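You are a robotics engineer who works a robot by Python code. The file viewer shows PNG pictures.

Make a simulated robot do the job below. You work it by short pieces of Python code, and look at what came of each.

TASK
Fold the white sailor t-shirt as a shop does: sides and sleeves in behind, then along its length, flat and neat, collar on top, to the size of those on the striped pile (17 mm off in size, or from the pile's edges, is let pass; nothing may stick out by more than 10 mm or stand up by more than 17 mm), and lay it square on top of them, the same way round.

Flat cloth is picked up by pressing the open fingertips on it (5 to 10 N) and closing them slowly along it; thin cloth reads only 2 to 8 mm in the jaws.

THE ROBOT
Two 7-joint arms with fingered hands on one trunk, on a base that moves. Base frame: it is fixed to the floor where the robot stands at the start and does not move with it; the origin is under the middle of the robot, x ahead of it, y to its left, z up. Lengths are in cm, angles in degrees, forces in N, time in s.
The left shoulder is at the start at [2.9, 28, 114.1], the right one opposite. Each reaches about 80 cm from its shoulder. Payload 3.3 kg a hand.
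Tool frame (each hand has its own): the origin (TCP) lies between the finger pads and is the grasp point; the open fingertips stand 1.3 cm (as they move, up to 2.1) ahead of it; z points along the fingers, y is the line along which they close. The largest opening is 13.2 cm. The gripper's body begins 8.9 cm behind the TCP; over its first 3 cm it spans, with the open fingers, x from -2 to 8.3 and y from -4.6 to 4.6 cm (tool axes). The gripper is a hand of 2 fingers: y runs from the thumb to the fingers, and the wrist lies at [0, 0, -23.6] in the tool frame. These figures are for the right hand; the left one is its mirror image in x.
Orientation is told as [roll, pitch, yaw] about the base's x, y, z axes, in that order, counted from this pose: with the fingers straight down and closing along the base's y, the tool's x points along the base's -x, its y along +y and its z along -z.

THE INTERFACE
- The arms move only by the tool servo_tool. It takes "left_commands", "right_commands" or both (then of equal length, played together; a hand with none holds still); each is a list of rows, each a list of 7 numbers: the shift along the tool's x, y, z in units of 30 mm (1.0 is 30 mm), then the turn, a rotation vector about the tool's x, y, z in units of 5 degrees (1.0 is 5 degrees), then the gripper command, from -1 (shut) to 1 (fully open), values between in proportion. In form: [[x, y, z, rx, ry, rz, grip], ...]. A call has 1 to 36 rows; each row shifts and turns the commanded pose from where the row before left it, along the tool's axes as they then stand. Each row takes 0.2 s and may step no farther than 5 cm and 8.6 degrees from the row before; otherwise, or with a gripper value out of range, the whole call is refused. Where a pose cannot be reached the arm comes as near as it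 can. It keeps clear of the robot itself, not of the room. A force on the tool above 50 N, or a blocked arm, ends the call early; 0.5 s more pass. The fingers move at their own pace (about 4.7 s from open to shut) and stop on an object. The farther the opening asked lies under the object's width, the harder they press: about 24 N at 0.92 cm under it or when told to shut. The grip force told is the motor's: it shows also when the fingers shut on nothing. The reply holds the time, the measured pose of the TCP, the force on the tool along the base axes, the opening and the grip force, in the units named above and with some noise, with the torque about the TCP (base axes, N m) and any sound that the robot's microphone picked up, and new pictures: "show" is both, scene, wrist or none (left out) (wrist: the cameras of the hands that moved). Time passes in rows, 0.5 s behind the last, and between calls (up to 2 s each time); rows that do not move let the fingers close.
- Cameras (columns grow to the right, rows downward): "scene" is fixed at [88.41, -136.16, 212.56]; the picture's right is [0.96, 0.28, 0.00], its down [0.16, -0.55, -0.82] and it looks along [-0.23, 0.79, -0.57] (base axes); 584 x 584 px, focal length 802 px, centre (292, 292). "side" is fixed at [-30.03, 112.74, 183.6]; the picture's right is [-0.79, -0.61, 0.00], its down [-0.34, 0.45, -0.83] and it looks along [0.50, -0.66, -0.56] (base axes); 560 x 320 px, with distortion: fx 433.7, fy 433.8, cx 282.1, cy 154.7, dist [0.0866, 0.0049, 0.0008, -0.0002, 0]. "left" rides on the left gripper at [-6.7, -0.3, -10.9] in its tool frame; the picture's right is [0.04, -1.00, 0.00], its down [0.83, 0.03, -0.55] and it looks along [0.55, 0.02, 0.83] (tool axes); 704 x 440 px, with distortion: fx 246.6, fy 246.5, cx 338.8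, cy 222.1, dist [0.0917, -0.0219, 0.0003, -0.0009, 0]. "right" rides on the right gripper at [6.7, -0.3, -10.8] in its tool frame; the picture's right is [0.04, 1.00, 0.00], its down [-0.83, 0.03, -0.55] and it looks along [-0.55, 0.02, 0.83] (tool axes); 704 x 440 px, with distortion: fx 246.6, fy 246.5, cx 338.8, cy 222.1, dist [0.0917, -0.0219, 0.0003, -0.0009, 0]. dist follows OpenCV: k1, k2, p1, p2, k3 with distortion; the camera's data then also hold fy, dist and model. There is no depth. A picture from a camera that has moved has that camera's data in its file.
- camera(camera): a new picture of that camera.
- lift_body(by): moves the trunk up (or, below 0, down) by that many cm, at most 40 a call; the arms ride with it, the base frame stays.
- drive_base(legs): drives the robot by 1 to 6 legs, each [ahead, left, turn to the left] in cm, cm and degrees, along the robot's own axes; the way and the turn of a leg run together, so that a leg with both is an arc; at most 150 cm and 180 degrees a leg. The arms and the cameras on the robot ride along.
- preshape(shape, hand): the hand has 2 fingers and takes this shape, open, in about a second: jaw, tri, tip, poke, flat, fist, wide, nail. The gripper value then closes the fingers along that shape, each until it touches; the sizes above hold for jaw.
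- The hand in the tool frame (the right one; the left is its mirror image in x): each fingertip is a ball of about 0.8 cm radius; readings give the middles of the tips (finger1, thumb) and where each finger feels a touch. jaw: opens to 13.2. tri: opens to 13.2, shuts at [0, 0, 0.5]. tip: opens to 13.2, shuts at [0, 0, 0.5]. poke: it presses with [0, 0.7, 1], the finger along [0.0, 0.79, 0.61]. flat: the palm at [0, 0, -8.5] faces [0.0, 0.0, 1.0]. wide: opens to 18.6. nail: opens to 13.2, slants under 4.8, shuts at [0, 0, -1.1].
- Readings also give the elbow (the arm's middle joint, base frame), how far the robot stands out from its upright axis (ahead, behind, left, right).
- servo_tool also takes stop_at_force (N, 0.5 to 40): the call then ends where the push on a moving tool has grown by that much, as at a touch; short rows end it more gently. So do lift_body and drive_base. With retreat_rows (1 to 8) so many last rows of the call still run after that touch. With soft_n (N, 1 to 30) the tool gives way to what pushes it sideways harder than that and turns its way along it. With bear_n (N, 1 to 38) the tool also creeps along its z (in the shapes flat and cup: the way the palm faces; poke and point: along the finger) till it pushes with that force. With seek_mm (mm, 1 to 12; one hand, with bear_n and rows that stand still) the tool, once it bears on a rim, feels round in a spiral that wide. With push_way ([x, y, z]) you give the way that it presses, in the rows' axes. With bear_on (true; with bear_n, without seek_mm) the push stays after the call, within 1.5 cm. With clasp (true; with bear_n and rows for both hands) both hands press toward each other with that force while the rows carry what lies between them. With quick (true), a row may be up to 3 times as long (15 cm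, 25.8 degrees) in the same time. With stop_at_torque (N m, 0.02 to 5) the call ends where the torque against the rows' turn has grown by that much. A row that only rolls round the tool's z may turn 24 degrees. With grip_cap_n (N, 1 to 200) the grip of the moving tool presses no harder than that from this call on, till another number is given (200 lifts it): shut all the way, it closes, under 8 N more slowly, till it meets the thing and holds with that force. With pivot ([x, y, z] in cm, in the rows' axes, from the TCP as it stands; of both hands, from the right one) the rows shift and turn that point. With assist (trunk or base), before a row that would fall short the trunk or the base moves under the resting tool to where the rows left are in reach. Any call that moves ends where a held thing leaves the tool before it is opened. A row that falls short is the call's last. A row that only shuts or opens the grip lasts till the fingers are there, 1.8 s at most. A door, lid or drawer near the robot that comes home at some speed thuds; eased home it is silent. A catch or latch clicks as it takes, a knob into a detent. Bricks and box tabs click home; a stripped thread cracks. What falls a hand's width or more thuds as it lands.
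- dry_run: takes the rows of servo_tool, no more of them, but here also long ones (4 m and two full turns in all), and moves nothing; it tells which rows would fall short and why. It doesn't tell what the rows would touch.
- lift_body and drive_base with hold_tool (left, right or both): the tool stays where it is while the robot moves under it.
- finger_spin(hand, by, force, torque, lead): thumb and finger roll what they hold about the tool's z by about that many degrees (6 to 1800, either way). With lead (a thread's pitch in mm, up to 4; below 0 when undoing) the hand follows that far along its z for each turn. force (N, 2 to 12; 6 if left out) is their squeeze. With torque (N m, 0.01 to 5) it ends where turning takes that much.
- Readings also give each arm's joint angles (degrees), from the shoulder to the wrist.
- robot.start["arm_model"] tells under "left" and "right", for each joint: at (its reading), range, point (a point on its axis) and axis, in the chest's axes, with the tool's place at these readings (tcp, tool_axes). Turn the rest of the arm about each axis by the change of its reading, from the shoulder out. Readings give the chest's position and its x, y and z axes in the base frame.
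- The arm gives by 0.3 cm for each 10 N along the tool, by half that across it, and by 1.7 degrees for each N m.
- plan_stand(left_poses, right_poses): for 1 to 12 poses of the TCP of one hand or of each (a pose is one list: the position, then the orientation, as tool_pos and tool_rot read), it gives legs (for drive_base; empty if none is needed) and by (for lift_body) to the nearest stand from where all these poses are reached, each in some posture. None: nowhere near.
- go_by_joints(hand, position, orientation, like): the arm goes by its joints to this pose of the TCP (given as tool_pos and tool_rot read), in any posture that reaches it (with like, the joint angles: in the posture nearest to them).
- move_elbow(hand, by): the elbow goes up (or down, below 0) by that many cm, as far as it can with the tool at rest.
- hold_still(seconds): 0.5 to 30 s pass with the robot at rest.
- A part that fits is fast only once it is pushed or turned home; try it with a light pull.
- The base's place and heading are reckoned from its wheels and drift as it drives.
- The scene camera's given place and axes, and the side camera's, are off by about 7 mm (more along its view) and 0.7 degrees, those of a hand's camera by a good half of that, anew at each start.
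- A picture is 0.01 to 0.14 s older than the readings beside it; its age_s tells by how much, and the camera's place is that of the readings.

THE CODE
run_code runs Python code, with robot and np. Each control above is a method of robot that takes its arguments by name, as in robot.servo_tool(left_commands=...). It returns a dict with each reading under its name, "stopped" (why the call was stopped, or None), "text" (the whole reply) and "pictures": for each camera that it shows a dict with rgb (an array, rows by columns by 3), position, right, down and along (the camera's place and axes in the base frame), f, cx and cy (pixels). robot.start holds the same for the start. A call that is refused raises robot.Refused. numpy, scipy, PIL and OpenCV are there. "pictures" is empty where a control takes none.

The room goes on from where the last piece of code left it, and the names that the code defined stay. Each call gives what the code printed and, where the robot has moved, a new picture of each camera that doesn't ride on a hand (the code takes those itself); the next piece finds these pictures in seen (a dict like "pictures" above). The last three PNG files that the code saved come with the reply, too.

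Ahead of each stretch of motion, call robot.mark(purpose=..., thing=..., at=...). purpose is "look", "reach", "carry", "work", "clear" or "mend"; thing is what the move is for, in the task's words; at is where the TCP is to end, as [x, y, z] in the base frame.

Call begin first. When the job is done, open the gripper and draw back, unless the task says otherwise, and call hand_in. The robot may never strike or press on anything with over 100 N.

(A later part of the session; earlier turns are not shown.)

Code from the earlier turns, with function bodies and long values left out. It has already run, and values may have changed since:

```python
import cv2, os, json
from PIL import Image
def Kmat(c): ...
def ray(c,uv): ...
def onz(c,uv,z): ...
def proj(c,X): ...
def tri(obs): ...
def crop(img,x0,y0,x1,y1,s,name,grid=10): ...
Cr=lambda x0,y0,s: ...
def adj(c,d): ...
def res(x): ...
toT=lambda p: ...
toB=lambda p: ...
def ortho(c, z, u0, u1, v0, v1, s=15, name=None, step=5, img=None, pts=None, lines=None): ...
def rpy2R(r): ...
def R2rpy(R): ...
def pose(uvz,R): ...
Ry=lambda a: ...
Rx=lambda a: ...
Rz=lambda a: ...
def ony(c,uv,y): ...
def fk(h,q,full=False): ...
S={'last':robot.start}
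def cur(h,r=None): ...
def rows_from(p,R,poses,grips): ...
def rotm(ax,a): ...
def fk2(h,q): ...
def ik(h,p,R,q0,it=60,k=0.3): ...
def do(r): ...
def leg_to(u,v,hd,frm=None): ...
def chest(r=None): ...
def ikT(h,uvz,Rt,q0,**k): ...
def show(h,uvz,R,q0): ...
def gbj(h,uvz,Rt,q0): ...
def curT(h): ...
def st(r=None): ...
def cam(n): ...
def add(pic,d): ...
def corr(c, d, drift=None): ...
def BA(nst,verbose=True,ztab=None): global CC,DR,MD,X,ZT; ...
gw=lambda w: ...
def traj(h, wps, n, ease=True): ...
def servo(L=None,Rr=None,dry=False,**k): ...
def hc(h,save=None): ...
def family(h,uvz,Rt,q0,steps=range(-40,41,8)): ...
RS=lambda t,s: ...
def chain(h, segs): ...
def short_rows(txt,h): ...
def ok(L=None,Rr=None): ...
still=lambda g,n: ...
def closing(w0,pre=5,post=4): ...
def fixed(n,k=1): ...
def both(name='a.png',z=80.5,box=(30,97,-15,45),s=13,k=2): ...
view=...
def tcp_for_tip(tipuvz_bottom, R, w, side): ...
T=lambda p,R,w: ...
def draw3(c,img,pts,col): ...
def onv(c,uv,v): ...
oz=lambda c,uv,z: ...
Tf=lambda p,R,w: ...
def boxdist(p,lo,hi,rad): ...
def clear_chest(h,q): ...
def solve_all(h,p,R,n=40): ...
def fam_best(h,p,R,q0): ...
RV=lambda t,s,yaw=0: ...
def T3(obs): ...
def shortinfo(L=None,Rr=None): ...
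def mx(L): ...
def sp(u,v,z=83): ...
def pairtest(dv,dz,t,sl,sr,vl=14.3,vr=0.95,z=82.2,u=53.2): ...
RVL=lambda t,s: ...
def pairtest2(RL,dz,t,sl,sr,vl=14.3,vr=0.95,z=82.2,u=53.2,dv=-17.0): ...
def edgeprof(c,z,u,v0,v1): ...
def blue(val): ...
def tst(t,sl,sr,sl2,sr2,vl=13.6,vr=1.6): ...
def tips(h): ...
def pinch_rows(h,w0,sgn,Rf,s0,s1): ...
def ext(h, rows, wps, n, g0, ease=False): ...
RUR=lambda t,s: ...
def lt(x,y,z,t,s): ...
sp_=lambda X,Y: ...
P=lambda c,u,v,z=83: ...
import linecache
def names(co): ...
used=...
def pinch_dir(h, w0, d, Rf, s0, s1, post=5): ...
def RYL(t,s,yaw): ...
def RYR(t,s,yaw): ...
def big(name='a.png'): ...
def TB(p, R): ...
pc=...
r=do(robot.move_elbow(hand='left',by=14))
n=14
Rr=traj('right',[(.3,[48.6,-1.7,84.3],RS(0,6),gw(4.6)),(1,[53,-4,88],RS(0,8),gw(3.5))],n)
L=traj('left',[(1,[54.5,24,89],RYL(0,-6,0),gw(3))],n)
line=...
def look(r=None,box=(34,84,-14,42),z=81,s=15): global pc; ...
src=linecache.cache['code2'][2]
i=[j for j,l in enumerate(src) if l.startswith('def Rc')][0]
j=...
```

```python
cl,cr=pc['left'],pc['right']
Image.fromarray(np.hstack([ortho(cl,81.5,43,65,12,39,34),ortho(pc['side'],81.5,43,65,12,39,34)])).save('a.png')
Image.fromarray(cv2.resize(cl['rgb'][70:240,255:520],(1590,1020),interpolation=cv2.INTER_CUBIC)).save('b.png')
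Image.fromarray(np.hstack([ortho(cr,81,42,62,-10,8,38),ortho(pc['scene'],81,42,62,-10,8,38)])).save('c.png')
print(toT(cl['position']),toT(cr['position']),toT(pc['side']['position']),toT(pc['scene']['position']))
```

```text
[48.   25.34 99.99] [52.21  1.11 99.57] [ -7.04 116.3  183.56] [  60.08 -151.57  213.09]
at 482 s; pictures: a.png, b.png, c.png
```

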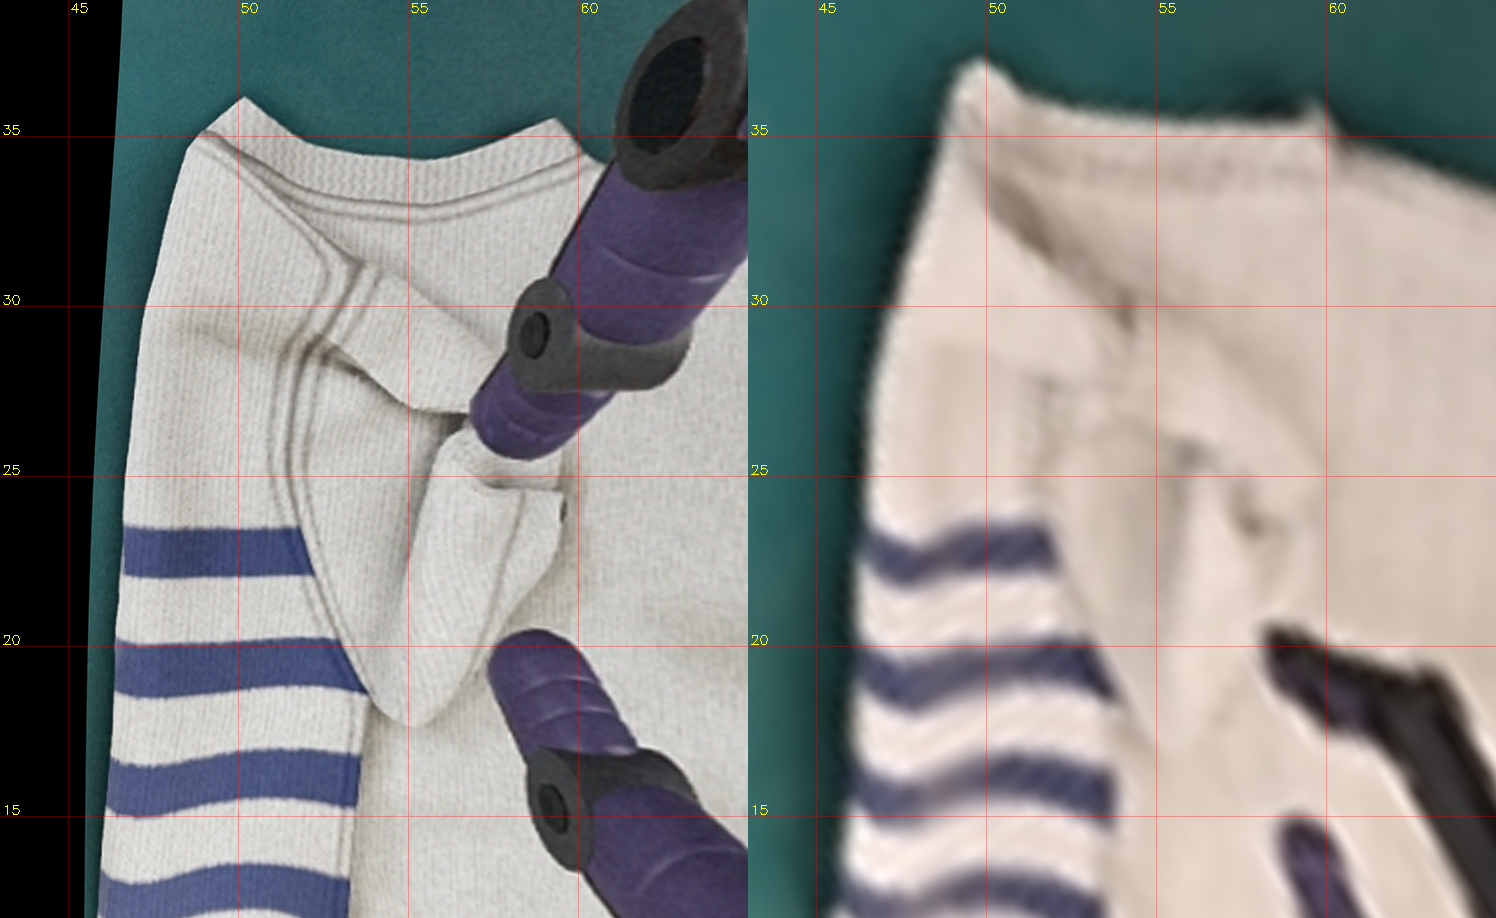

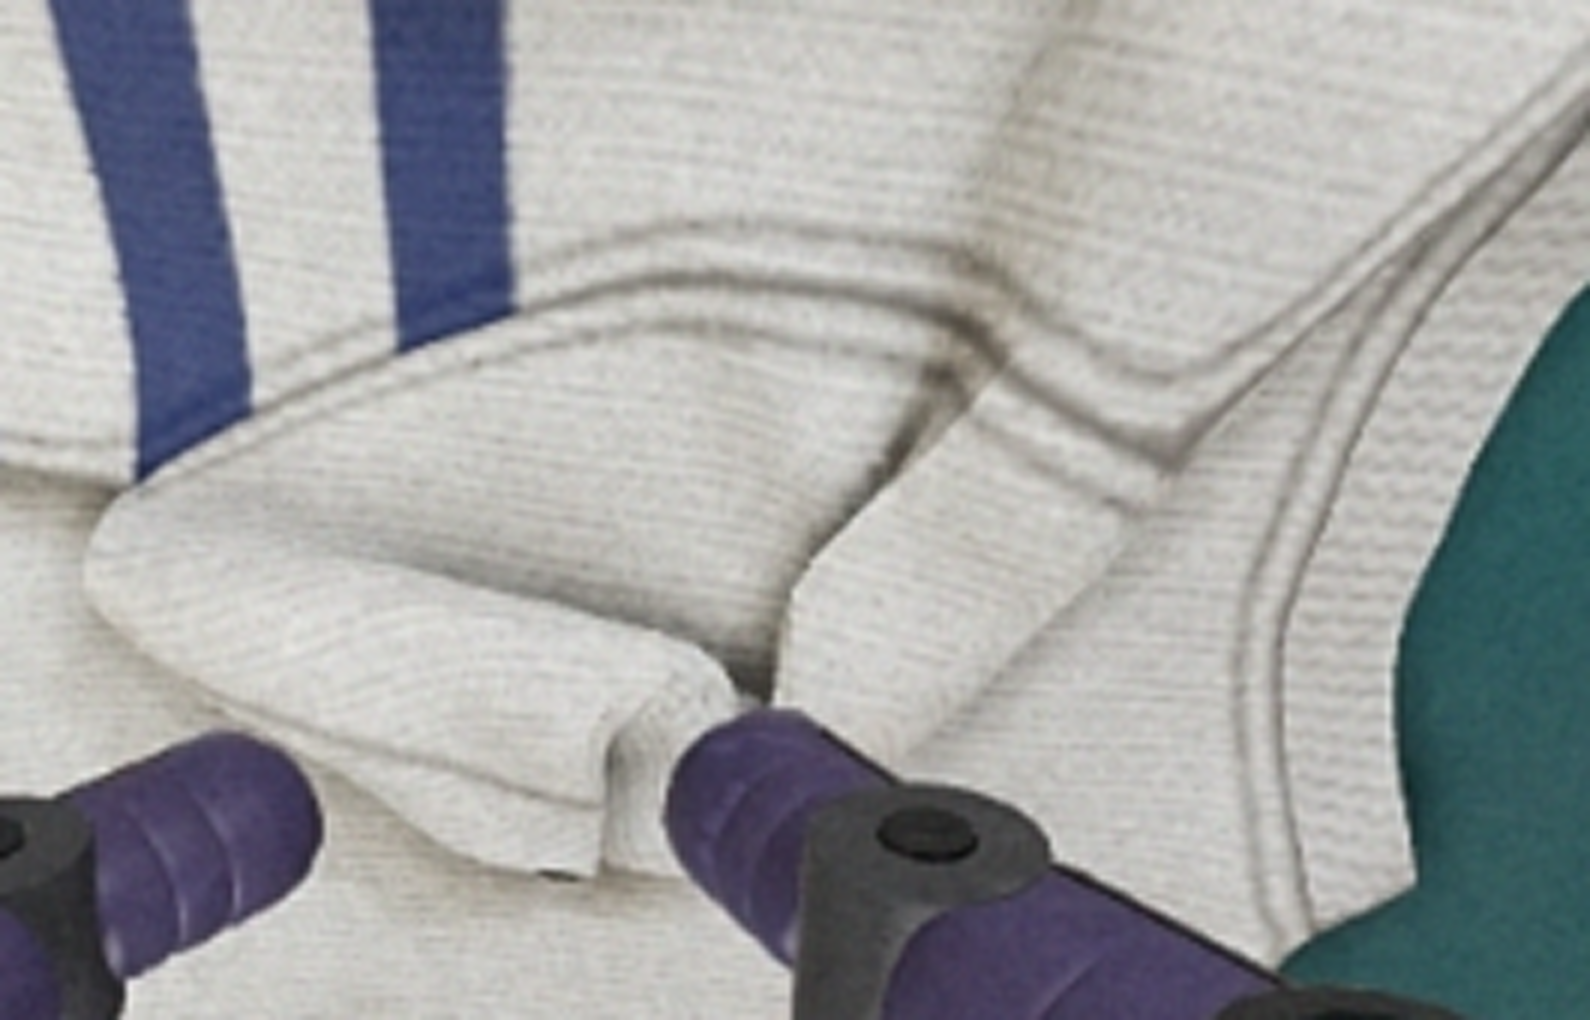

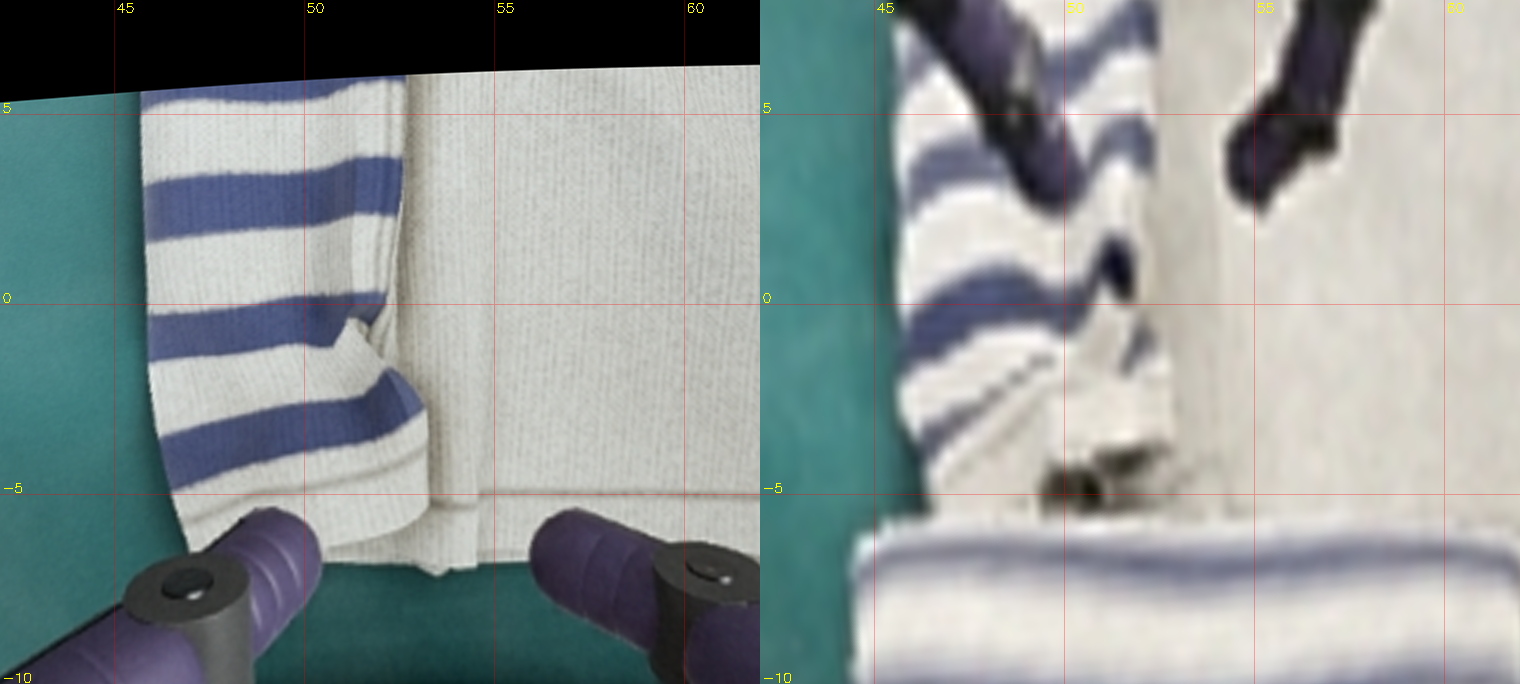

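```python
n=22
Rl=RS(5,-6);Rg=RS(12,8)
L=traj('left',[(.7,[58.6,22.6,85.8],RYL(4,-6,80),gw(4.1)),(1,tcp_for_tip([55.8,22.4,81.6],Rl,4.1,-1),Rl,gw(4.1))],n)+still(gw(4.1),1)
Rr=traj('right',[(.7,tcp_for_tip([47.9,-3.5,83.5],Rg,4.5,-1),Rg,gw(4.5)),(1,tcp_for_tip([47.9,-3.5,81.5],Rg,4.5,-1),Rg,gw(4.5))],n)+still(gw(4.5),1)
print(mx(L),mx(Rr))
if mx(L)[1]<8.5 and ok(L,Rr):
    robot.mark(purpose='mend',thing='near flap of the white sailor t-shirt',at=list(map(float,toB([58.6,22.4,82]))))
    r=servo(L,Rr)
    F0={h:(toT(r[h+'_force']),toT(r[h+'_ft_torque'])) for h in('left','right')}
    r=servo(None,still(gw(4.5),7),bear_n=3.5);print(tips('right'))
    p,Ra=curT('right')
    Rr=traj('right',[(1,p+[-2.7,-.2,0],Ra,gw(4.5))],8)
    r=servo(None,Rr,bear_n=3.0,show='both');print(tips('right'))
    look(r)
```

```text
(0.56, 7.99) (0.36, 1.31)
t 487.1 stopped None
left [58.63 22.43 83.15] z-axis [ 0.09 -0.1  -0.99] y [1.   0.01 0.08] F [ 0.18 -1.67  2.  ] w 3.81 gf 0.0 q [61.4, 8.0, -97.2, 59.3, -57.1, -18.3, 136.3] tips [[-0.04, 2.79, 0.52], [-0.06, -2.89, 0.55]]
right [50.84 -3.67 83.4 ] z-axis [ 0.2   0.14 -0.97] y [ 0.98 -0.03  0.2 ] F [-0.27 -0.35 -0.3 ] w 4.32 gf 0.1 q [59.7, 26.0, -106.7, 96.1, -46.5, -37.0, 149.1] tips [[0.03, 2.97, 0.52], [0.05, -3.07, 0.46]]
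t 488.8 stopped None
left [58.64 22.43 83.15] z-axis [ 0.09 -0.1  -0.99] y [1.   0.01 0.08] F [ 0.22 -1.98  1.9 ] w 3.81 gf 0.1 q [61.4, 8.0, -97.2, 59.3, -57.1, -18.3, 136.3] tips [[-0.04, 2.79, 0.52], [-0.06, -2.89, 0.55]]
right [50.91 -3.59 82.69] z-axis [ 0.2   0.14 -0.97] y [ 0.98 -0.03  0.2 ] F [ 0.   -0.51 -0.1 ] w 4.32 gf 0.1 q [58.9, 25.4, -106.9, 94.3, -45.2, -36.7, 147.7] tips [[0.03, 2.97, 0.52], [0.05, -3.07, 0.46]]
left_mean force [0.32, -1.66, 1.99]
right_mean force [-0.01, -0.38, -0.32]
[array([53.93, -3.57, 82.79]), array([48.  , -3.38, 81.64])]
t 490.9 stopped None
left [58.63 22.44 83.15] z-axis [ 0.09 -0.1  -0.99] y [1.   0.01 0.08] F [-0.02 -1.63  1.8 ] w 3.81 gf 0.1 q [61.4, 8.0, -97.2, 59.3, -57.1, -18.3, 136.3] tips [[-0.04, 2.79, 0.52], [-0.06, -2.89, 0.55]]
right [48.4  -3.71 82.12] z-axis [ 0.2   0.14 -0.97] y [ 0.98 -0.03  0.2 ] F [ 0.88 -0.18  2.7 ] w 4.44 gf 0.1 q [56.5, 26.7, -107.7, 98.0, -43.8, -40.7, 148.1] tips [[0.03, 2.97, 0.52], [0.05, -2.95, 0.45]]
[array([51.42, -3.7 , 82.21]), array([45.6, -3.5, 81.1])]
at 491 s; pictures: scene, side, a.png, b.png, c.png
```

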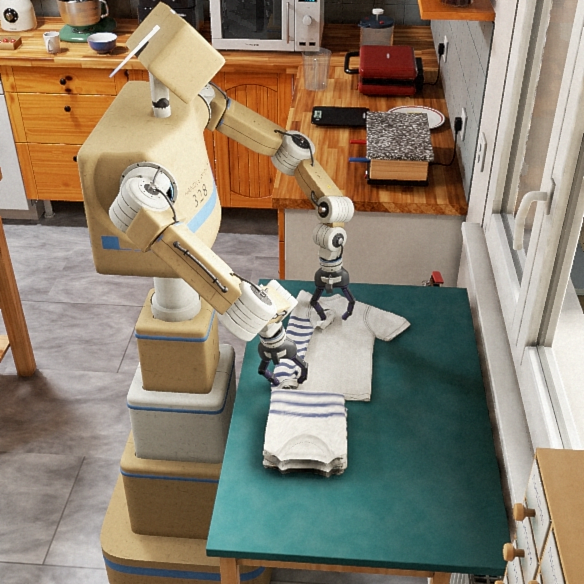

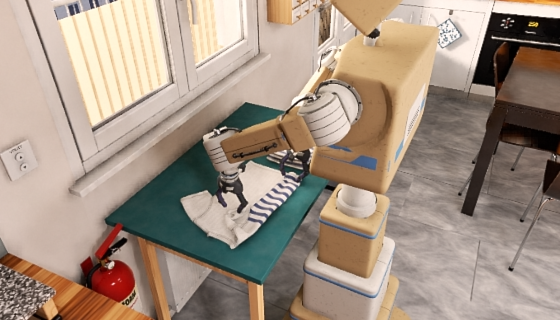

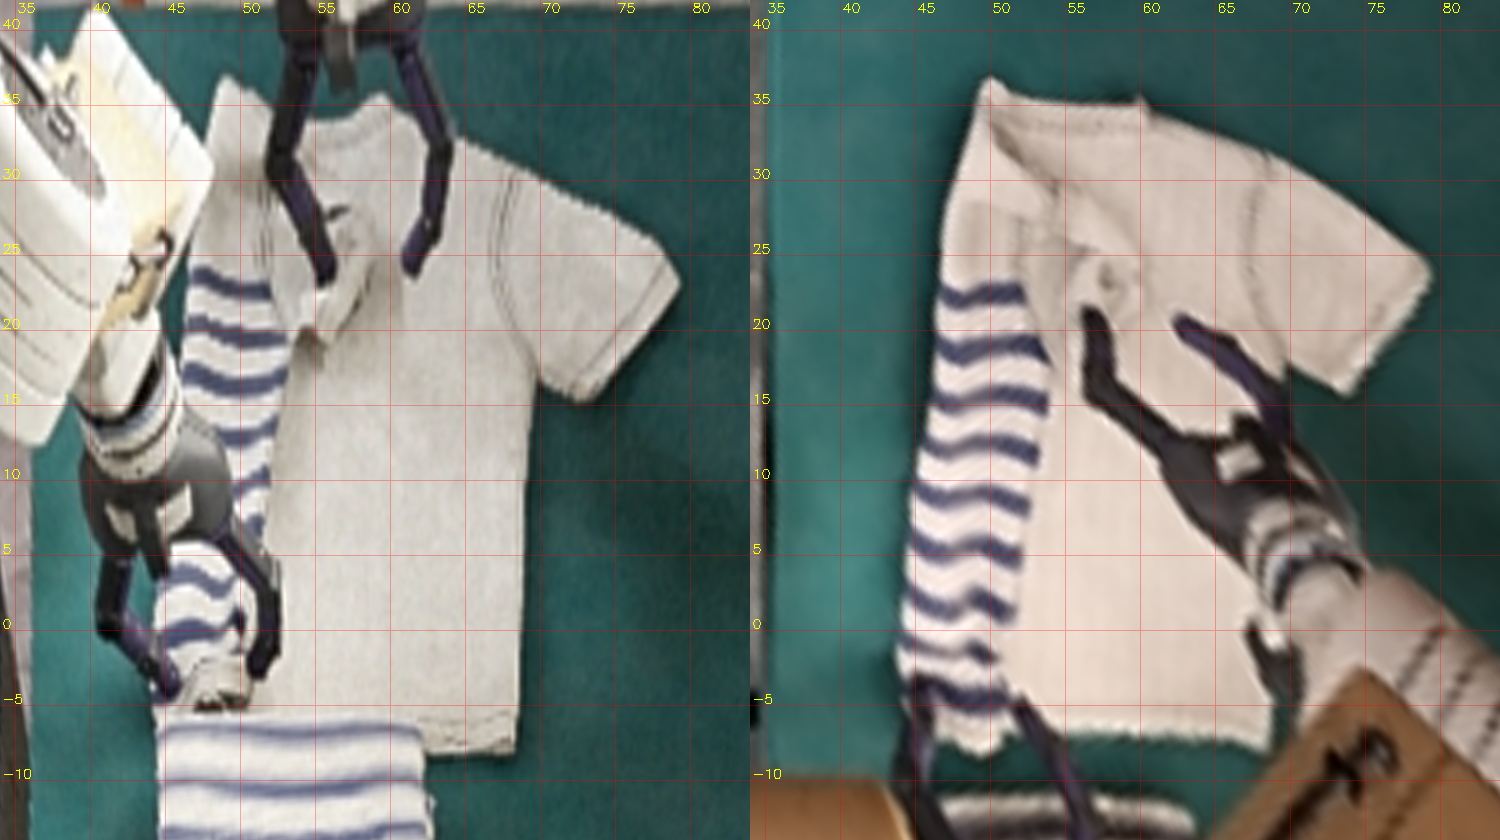

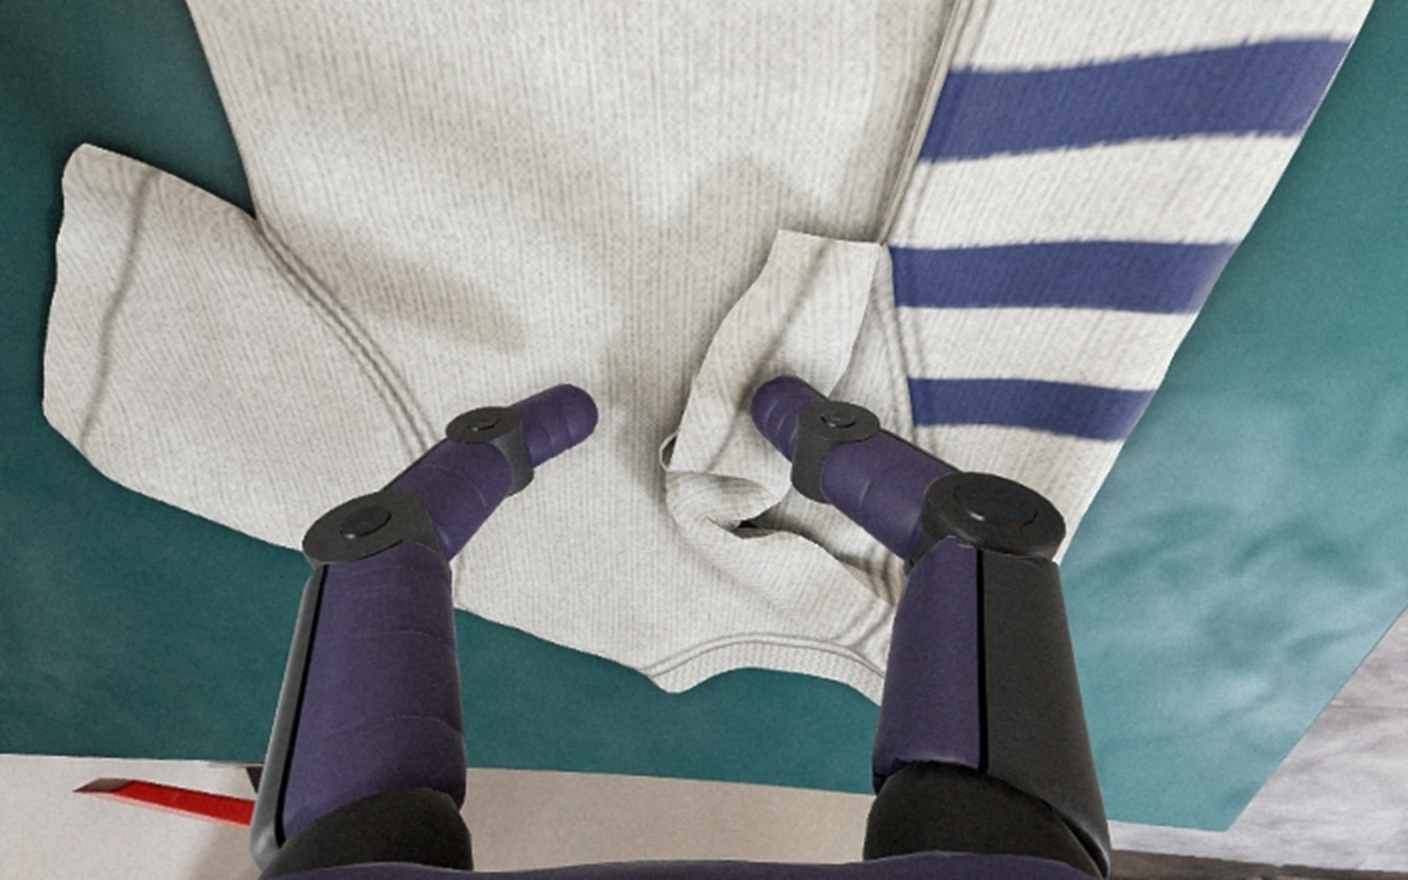

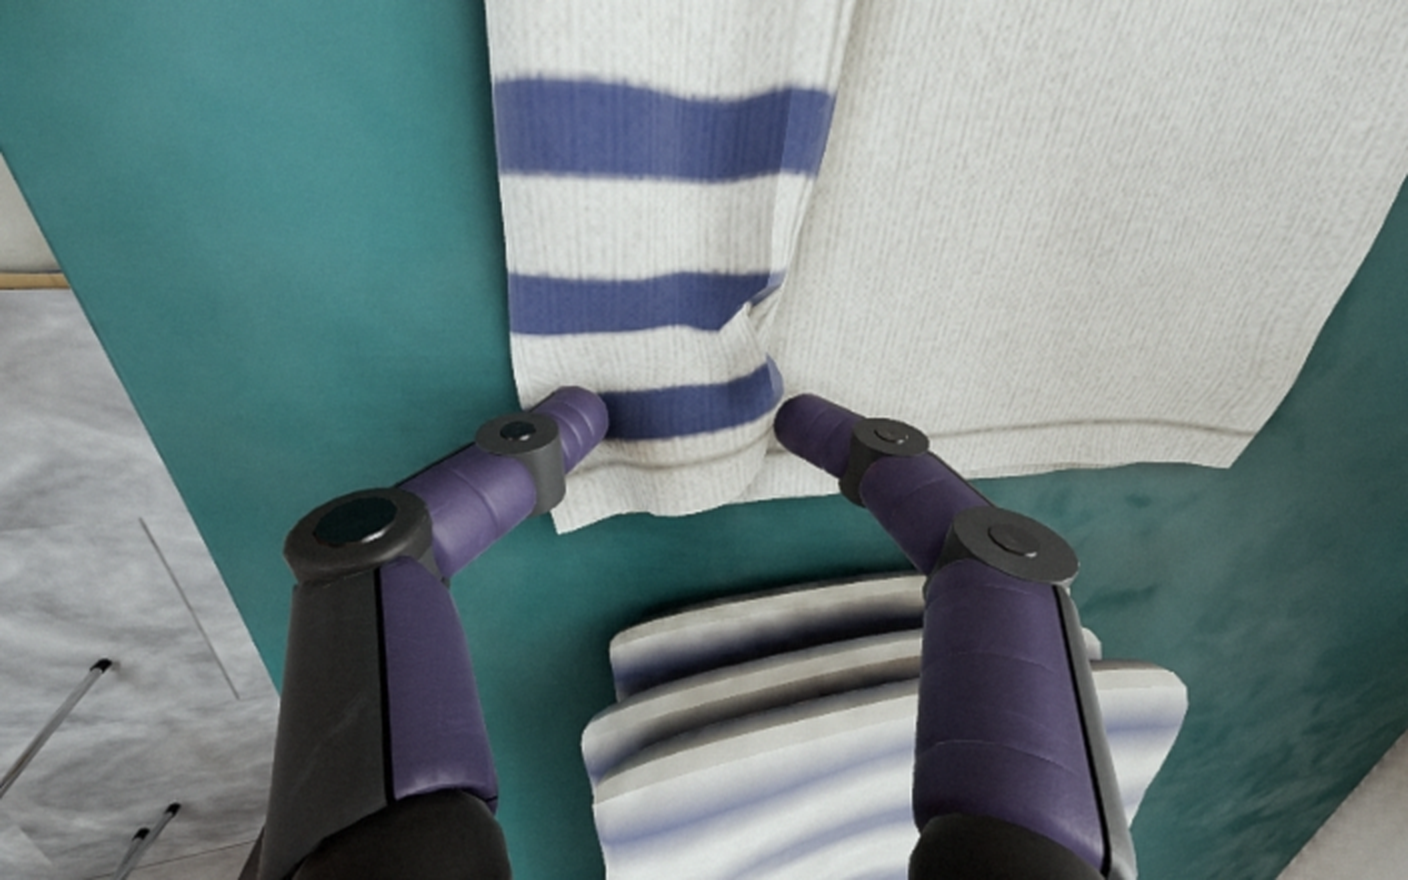

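```python
L=traj('left',[(1,tcp_for_tip([55.9,22.3,81.0],RS(4,-6),4.0,-1),RS(4,-6),gw(4.0))],3)+still(gw(4.0),5)
r=servo(L,None,bear_n=6);print(tips('left'),toT(r['left_force'])-F0['left'][0],toT(r['left_ft_torque'])-F0['left'][1])
L=pinch_dir('left',4.0,[-1,0,0],lambda t:RS(t,-6),4,9)
if ok(L):
    ta=r['t'];r=servo(L,None,bear_n=6);print(r['t']-ta,len(L),tips('left'))
    if r['left_width']<1.8 and r['t']-ta>4:
        n=18;Rg=RS(12,8);w=4.5
        p,_=curT('left')
        L=traj('left',[(.4,p+[.3,.3,2.5],RS(8,-6),-1),(1,p+[-.5,1.5,6.5],RS(6,-6),-1)],n)
        Rr=traj('right',[(.15,tcp_for_tip([45.6,-3.6,81.15],Rg,w,-1),Rg,gw(w)),(.45,tcp_for_tip([48.6,-4,81.1],Rg,w,-1),Rg,gw(w)),(.8,tcp_for_tip([52.6,-5,81.1],Rg,w,-1),Rg,gw(w)),(1,tcp_for_tip([53.8,-5.2,84.5],Rg,w,-1),Rg,gw(w))],n,ease=False)
        if ok(L,Rr):
            r=servo(L,Rr,show='both');look(r)
```

```text
t 492.9 stopped None
left [58.76 22.41 82.25] z-axis [ 0.07 -0.11 -0.99] y [1.   0.01 0.07] F [-0.33 -2.18  2.4 ] w 4.02 gf 0.1 q [60.6, 6.4, -97.6, 55.0, -56.0, -16.6, 134.2] tips [[-0.04, 2.79, 0.52], [0.05, -2.92, 0.43]]
right [48.42 -3.7  82.19] z-axis [ 0.2   0.14 -0.97] y [ 0.98 -0.03  0.2 ] F [ 1.37 -0.27  4.6 ] w 4.44 gf 0.0 q [56.6, 26.7, -107.6, 98.0, -44.0, -40.5, 148.2] tips [[0.03, 2.97, 0.52], [0.09, -3.05, 0.46]]
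left_mean force [0.21, -1.91, 2.21]
right_mean force [1.38, -0.12, 4.47]
[array([61.58, 22.33, 81.95]), array([55.88, 22.4 , 81.6 ])] [-0.51 -0.51  0.4 ] [ 0.07 -0.05  0.01]
t 497.4 stopped None
left [57.51 22.3  81.73] z-axis [ 0.16 -0.1  -0.98] y [0.99 0.02 0.16] F [-0.65 -1.71  5.7 ] w 1.26 gf 24.3 q [58.2, 10.3, -98.1, 65.6, -52.3, -26.1, 138.0] tips [[-0.01, 0.69, 0.17], [-0.02, -1.02, 0.19]]
right [48.39 -3.7  82.19] z-axis [ 0.2   0.14 -0.97] y [ 0.98 -0.03  0.2 ] F [ 0.57 -0.22  4.2 ] w 4.44 gf 0.0 q [56.6, 26.7, -107.6, 97.9, -44.1, -40.4, 148.2] tips [[0.03, 2.97, 0.52], [0.09, -3.05, 0.46]]
left_mean force [-0.17, -1.8, 5.57]
right_mean force [0.74, -0.15, 4.27]
4.5 21 [array([58.21, 22.29, 81.67]), array([56.53, 22.25, 81.39])]
t 501.4 stopped None
left [57.03 23.82 88.05] z-axis [ 0.11 -0.11 -0.99] y [0.99 0.01 0.11] F [-0.37 -2.37  1.5 ] w 1.2 gf 24.2 q [63.8, 16.3, -91.6, 78.8, -66.3, -25.0, 146.3] tips [[-0.01, 0.61, 0.19], [-0.02, -1.02, 0.19]]
right [56.64 -5.34 86.36] z-axis [ 0.21  0.13 -0.97] y [ 0.98 -0.03  0.21] F [-0.27 -0.35 -0.3 ] w 4.47 gf 0.1 q [64.6, 27.2, -102.1, 90.5, -51.0, -29.3, 145.2] tips [[0.03, 2.97, 0.52], [0.02, -3.09, 0.34]]
at 501 s; pictures: scene, side, a.png, b.png, c.png
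```

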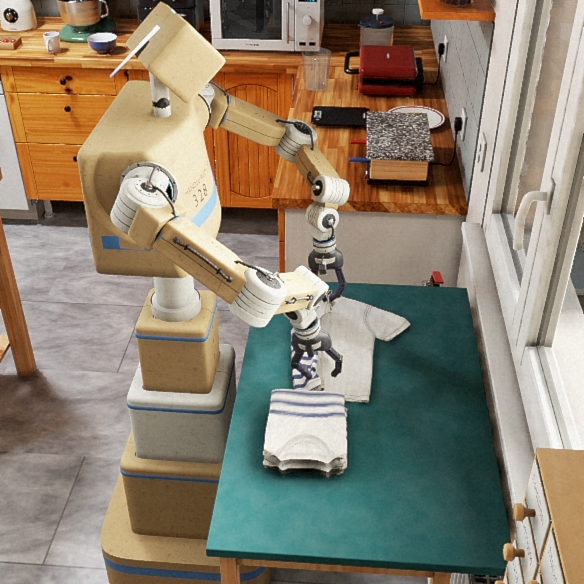

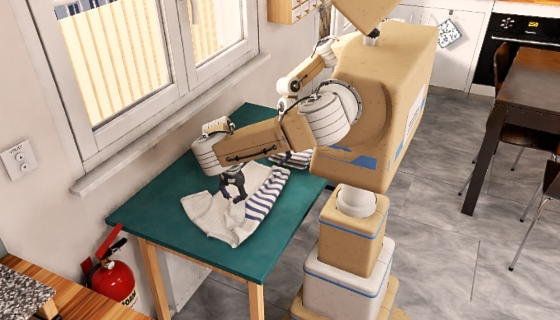

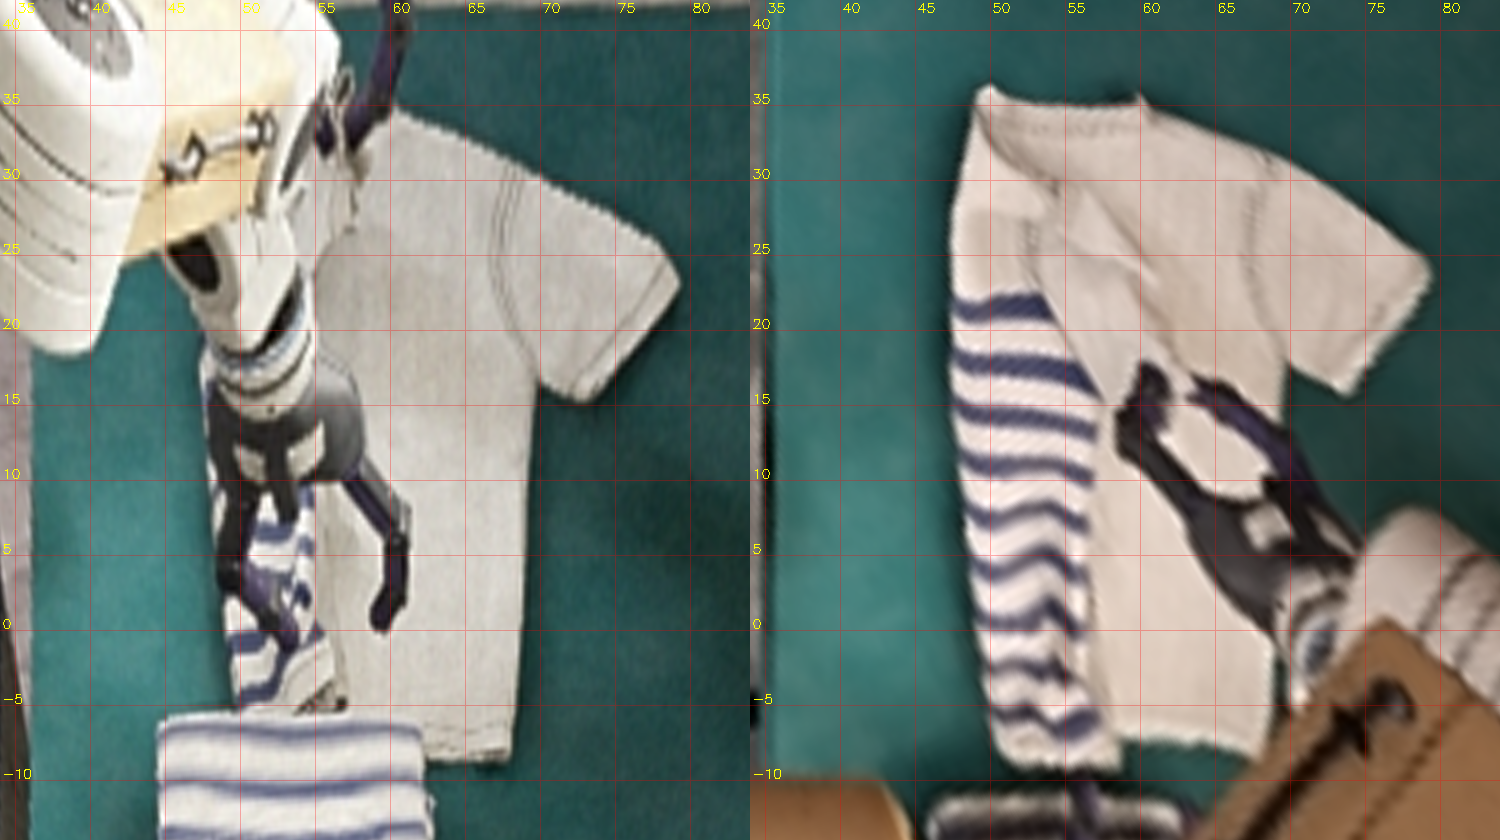

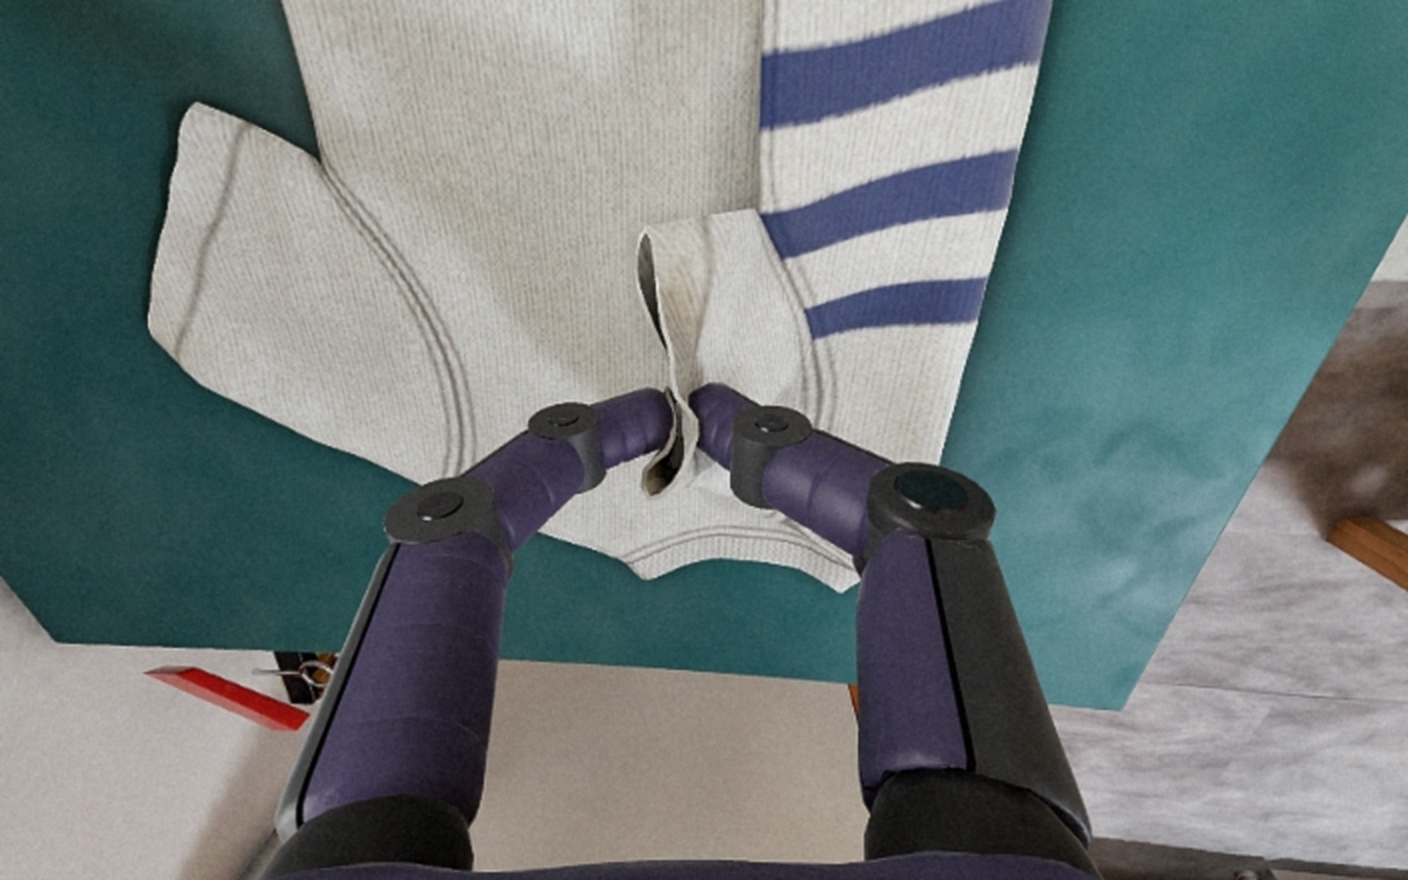

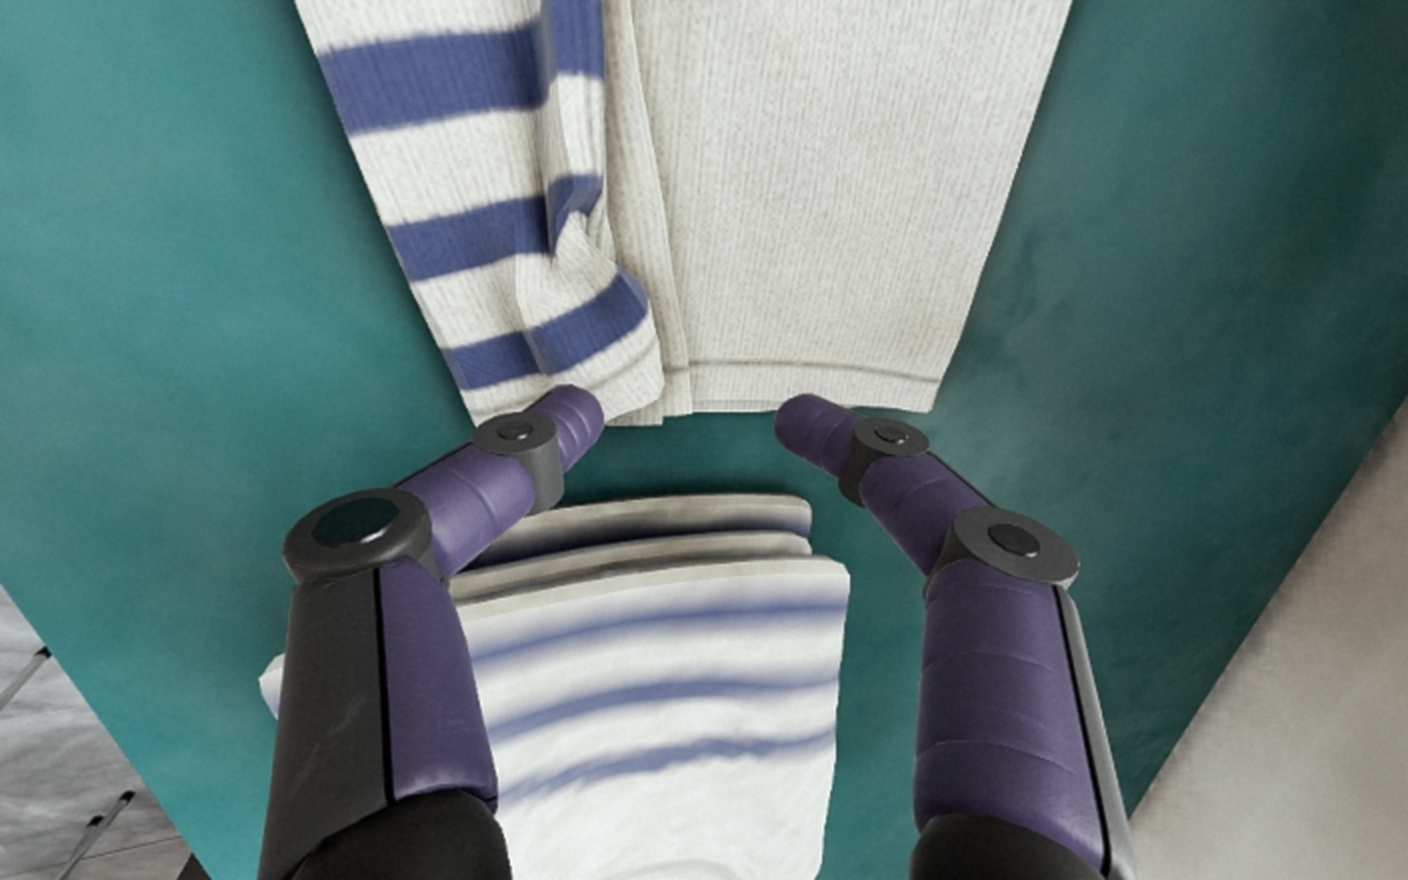

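```python
cs=[hc('right') for _ in range(3)];im=np.mean([c['rgb'] for c in cs],0)
c=im[30:230,200:380];c=np.clip((c-60)*1.35,0,255).astype(np.uint8)
Image.fromarray(cv2.resize(c,(1080,1200),interpolation=cv2.INTER_CUBIC)).save('b.png')
pc['scene']=fixed('scene',4)
a=proj(pc['scene'],toB([55,-3,82]))[0].astype(int)
Image.fromarray(cv2.resize(pc['scene']['rgb'][a[1]-28:a[1]+22,a[0]-30:a[0]+30],(1200,1000),interpolation=cv2.INTER_CUBIC)).save('a.png')
```

```text
at 501 s; pictures: b.png, a.png
```

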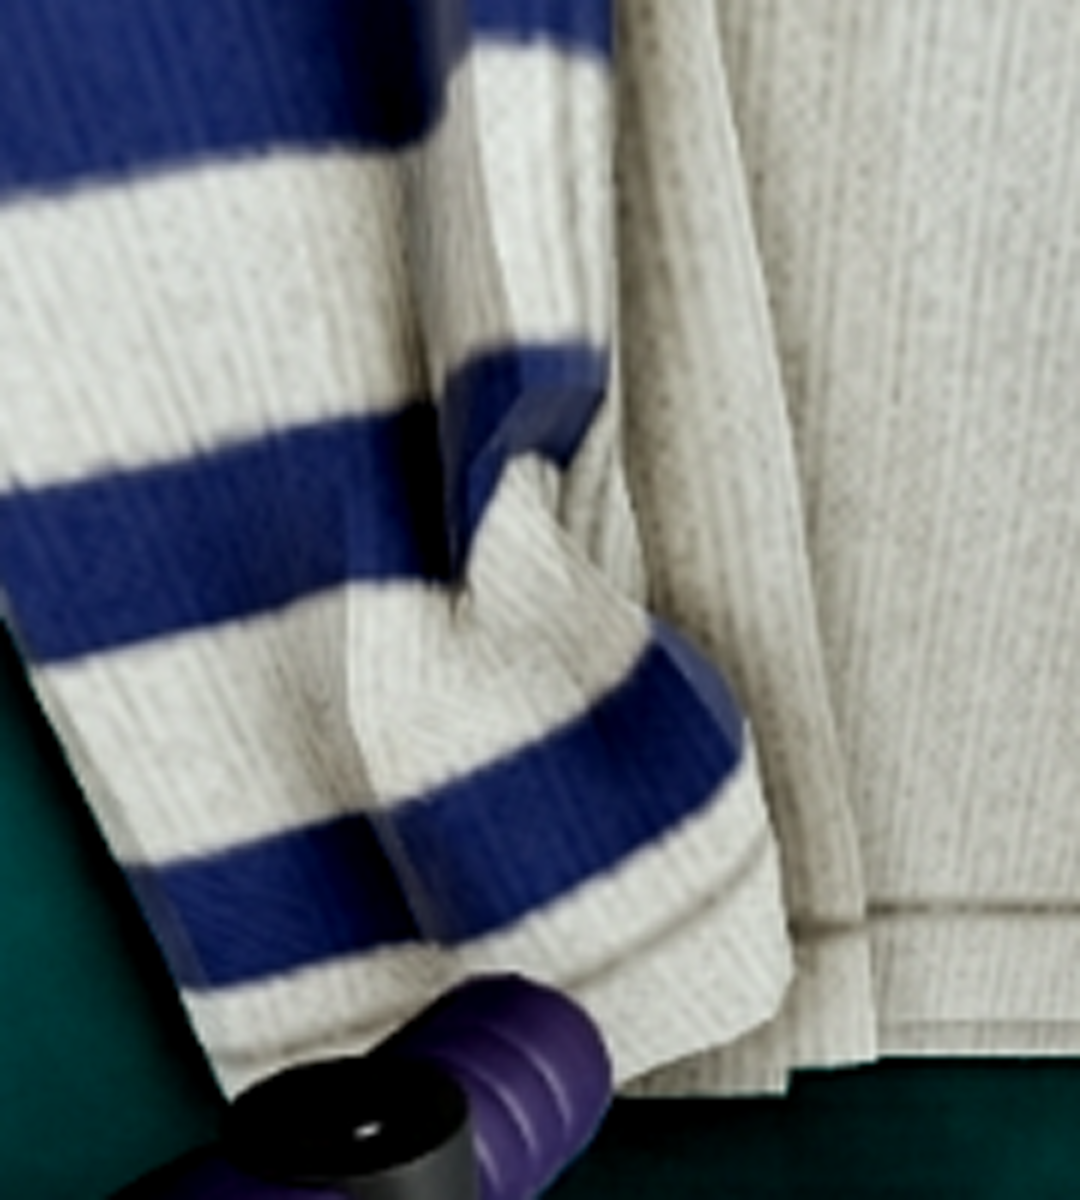

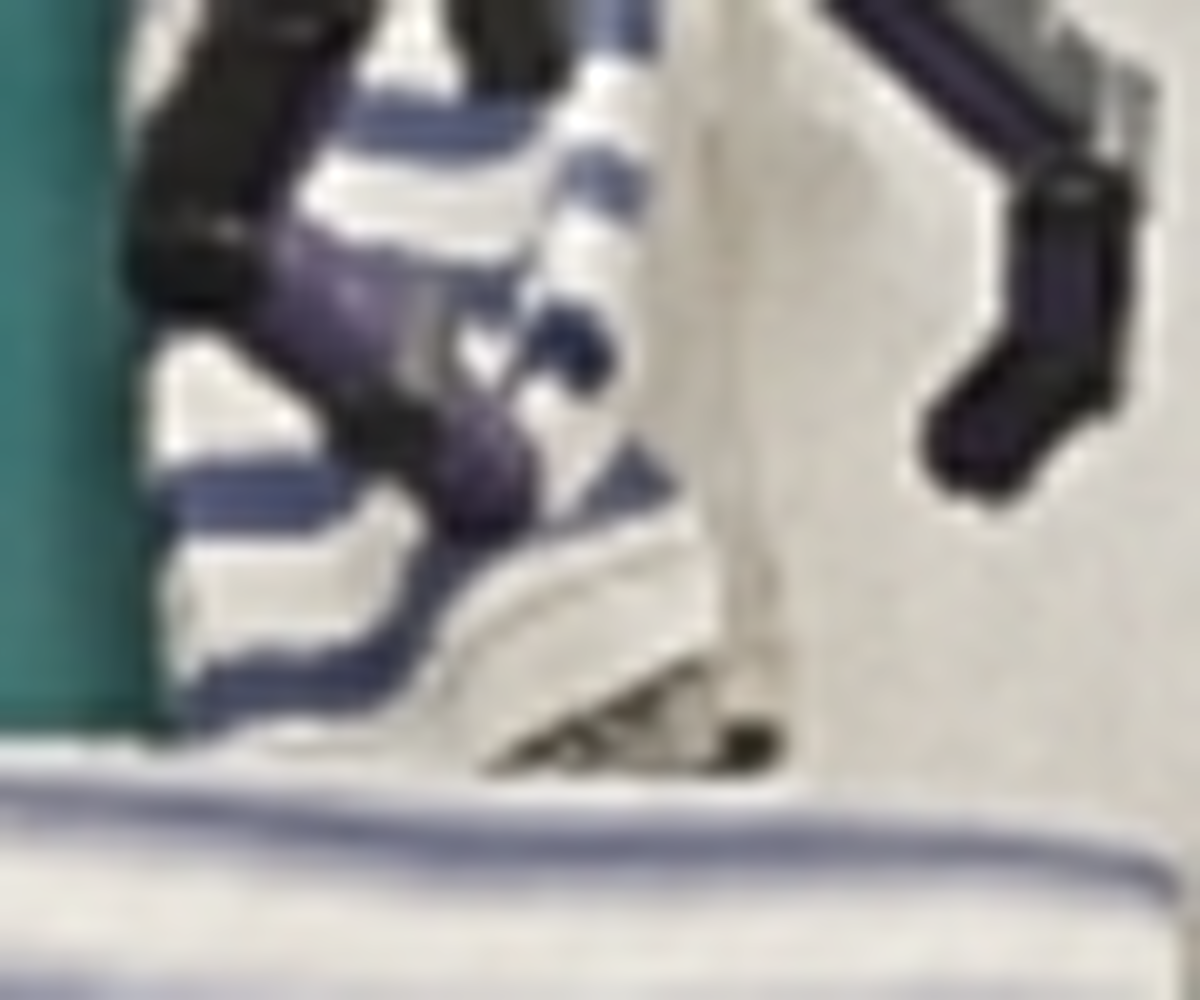

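```python
Rg=RS(14,8);w=4.5
Rr=traj('right',[(.6,tcp_for_tip([52.2,1.5,84],Rg,w,-1),Rg,gw(w)),(1,tcp_for_tip([52.0,1.8,80.75],Rg,w,-1),Rg,gw(w))],11)+still(gw(w),1)
if ok(None,Rr):
    r=servo(None,Rr)
    r=servo(None,still(gw(w),5),bear_n=4);print(tips('right'))
    p,Ra=curT('right')
    Rr=traj('right',[(1,p+[-5.0,.5,0],Ra,gw(w))],12)
    if ok(None,Rr):
        r=servo(None,Rr,bear_n=3.0,show='both');print(tips('right'))
        look(r)
```

```text
t 504.0 stopped None
left [57.05 23.83 88.04] z-axis [ 0.1  -0.11 -0.99] y [0.99 0.01 0.1 ] F [-0.08 -2.43  1.7 ] w 1.2 gf 24.2 q [63.7, 16.3, -91.6, 78.6, -66.2, -24.9, 146.2] tips [[-0.01, 0.61, 0.19], [-0.02, -1.02, 0.19]]
right [54.95  1.64 82.74] z-axis [ 0.24  0.14 -0.96] y [ 0.97 -0.03  0.24] F [ 0.   0.  -0.1] w 4.47 gf 0.1 q [58.9, 14.5, -103.9, 81.1, -47.0, -34.6, 146.4] tips [[0.03, 2.97, 0.52], [0.02, -3.09, 0.34]]
t 505.3 stopped None
left [57.03 23.84 88.05] z-axis [ 0.1  -0.11 -0.99] y [0.99 0.01 0.1 ] F [-0.29 -1.98  1.1 ] w 1.2 gf 24.4 q [63.7, 16.3, -91.6, 78.5, -66.1, -24.9, 146.1] tips [[-0.01, 0.61, 0.19], [-0.02, -1.02, 0.19]]
right [54.99  1.76 82.41] z-axis [ 0.24  0.14 -0.96] y [ 0.97 -0.03  0.23] F [-1.06 -1.22  4.5 ] w 4.38 gf 0.0 q [58.5, 14.1, -103.9, 79.9, -46.3, -34.1, 145.6] tips [[0.03, 2.97, 0.52], [-0.04, -2.97, 0.51]]
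left_mean force [0.13, -2.23, 1.46]
right_mean force [-0.35, -0.57, 1.0]
[array([58.  ,  1.78, 82.61]), array([52.23,  1.87, 81.22])]
t 508.0 stopped None
left [57.03 23.83 88.04] z-axis [ 0.1  -0.11 -0.99] y [0.99 0.01 0.1 ] F [-0.47 -2.86  1.3 ] w 1.2 gf 23.7 q [63.7, 16.2, -91.6, 78.5, -66.1, -24.9, 146.1] tips [[-0.01, 0.61, 0.19], [-0.02, -1.02, 0.19]]
right [50.2   2.43 82.38] z-axis [ 0.24  0.14 -0.96] y [ 0.97 -0.03  0.23] F [ 2.24 -0.04  7.4 ] w 4.44 gf 0.0 q [54.9, 15.6, -103.7, 89.2, -48.2, -42.7, 150.6] tips [[0.03, 2.97, 0.52], [0.01, -3.08, 0.47]]
[array([53.21,  2.44, 82.58]), array([47.32,  2.6 , 81.21])]
at 508 s; pictures: scene, side, a.png, b.png, c.png
```

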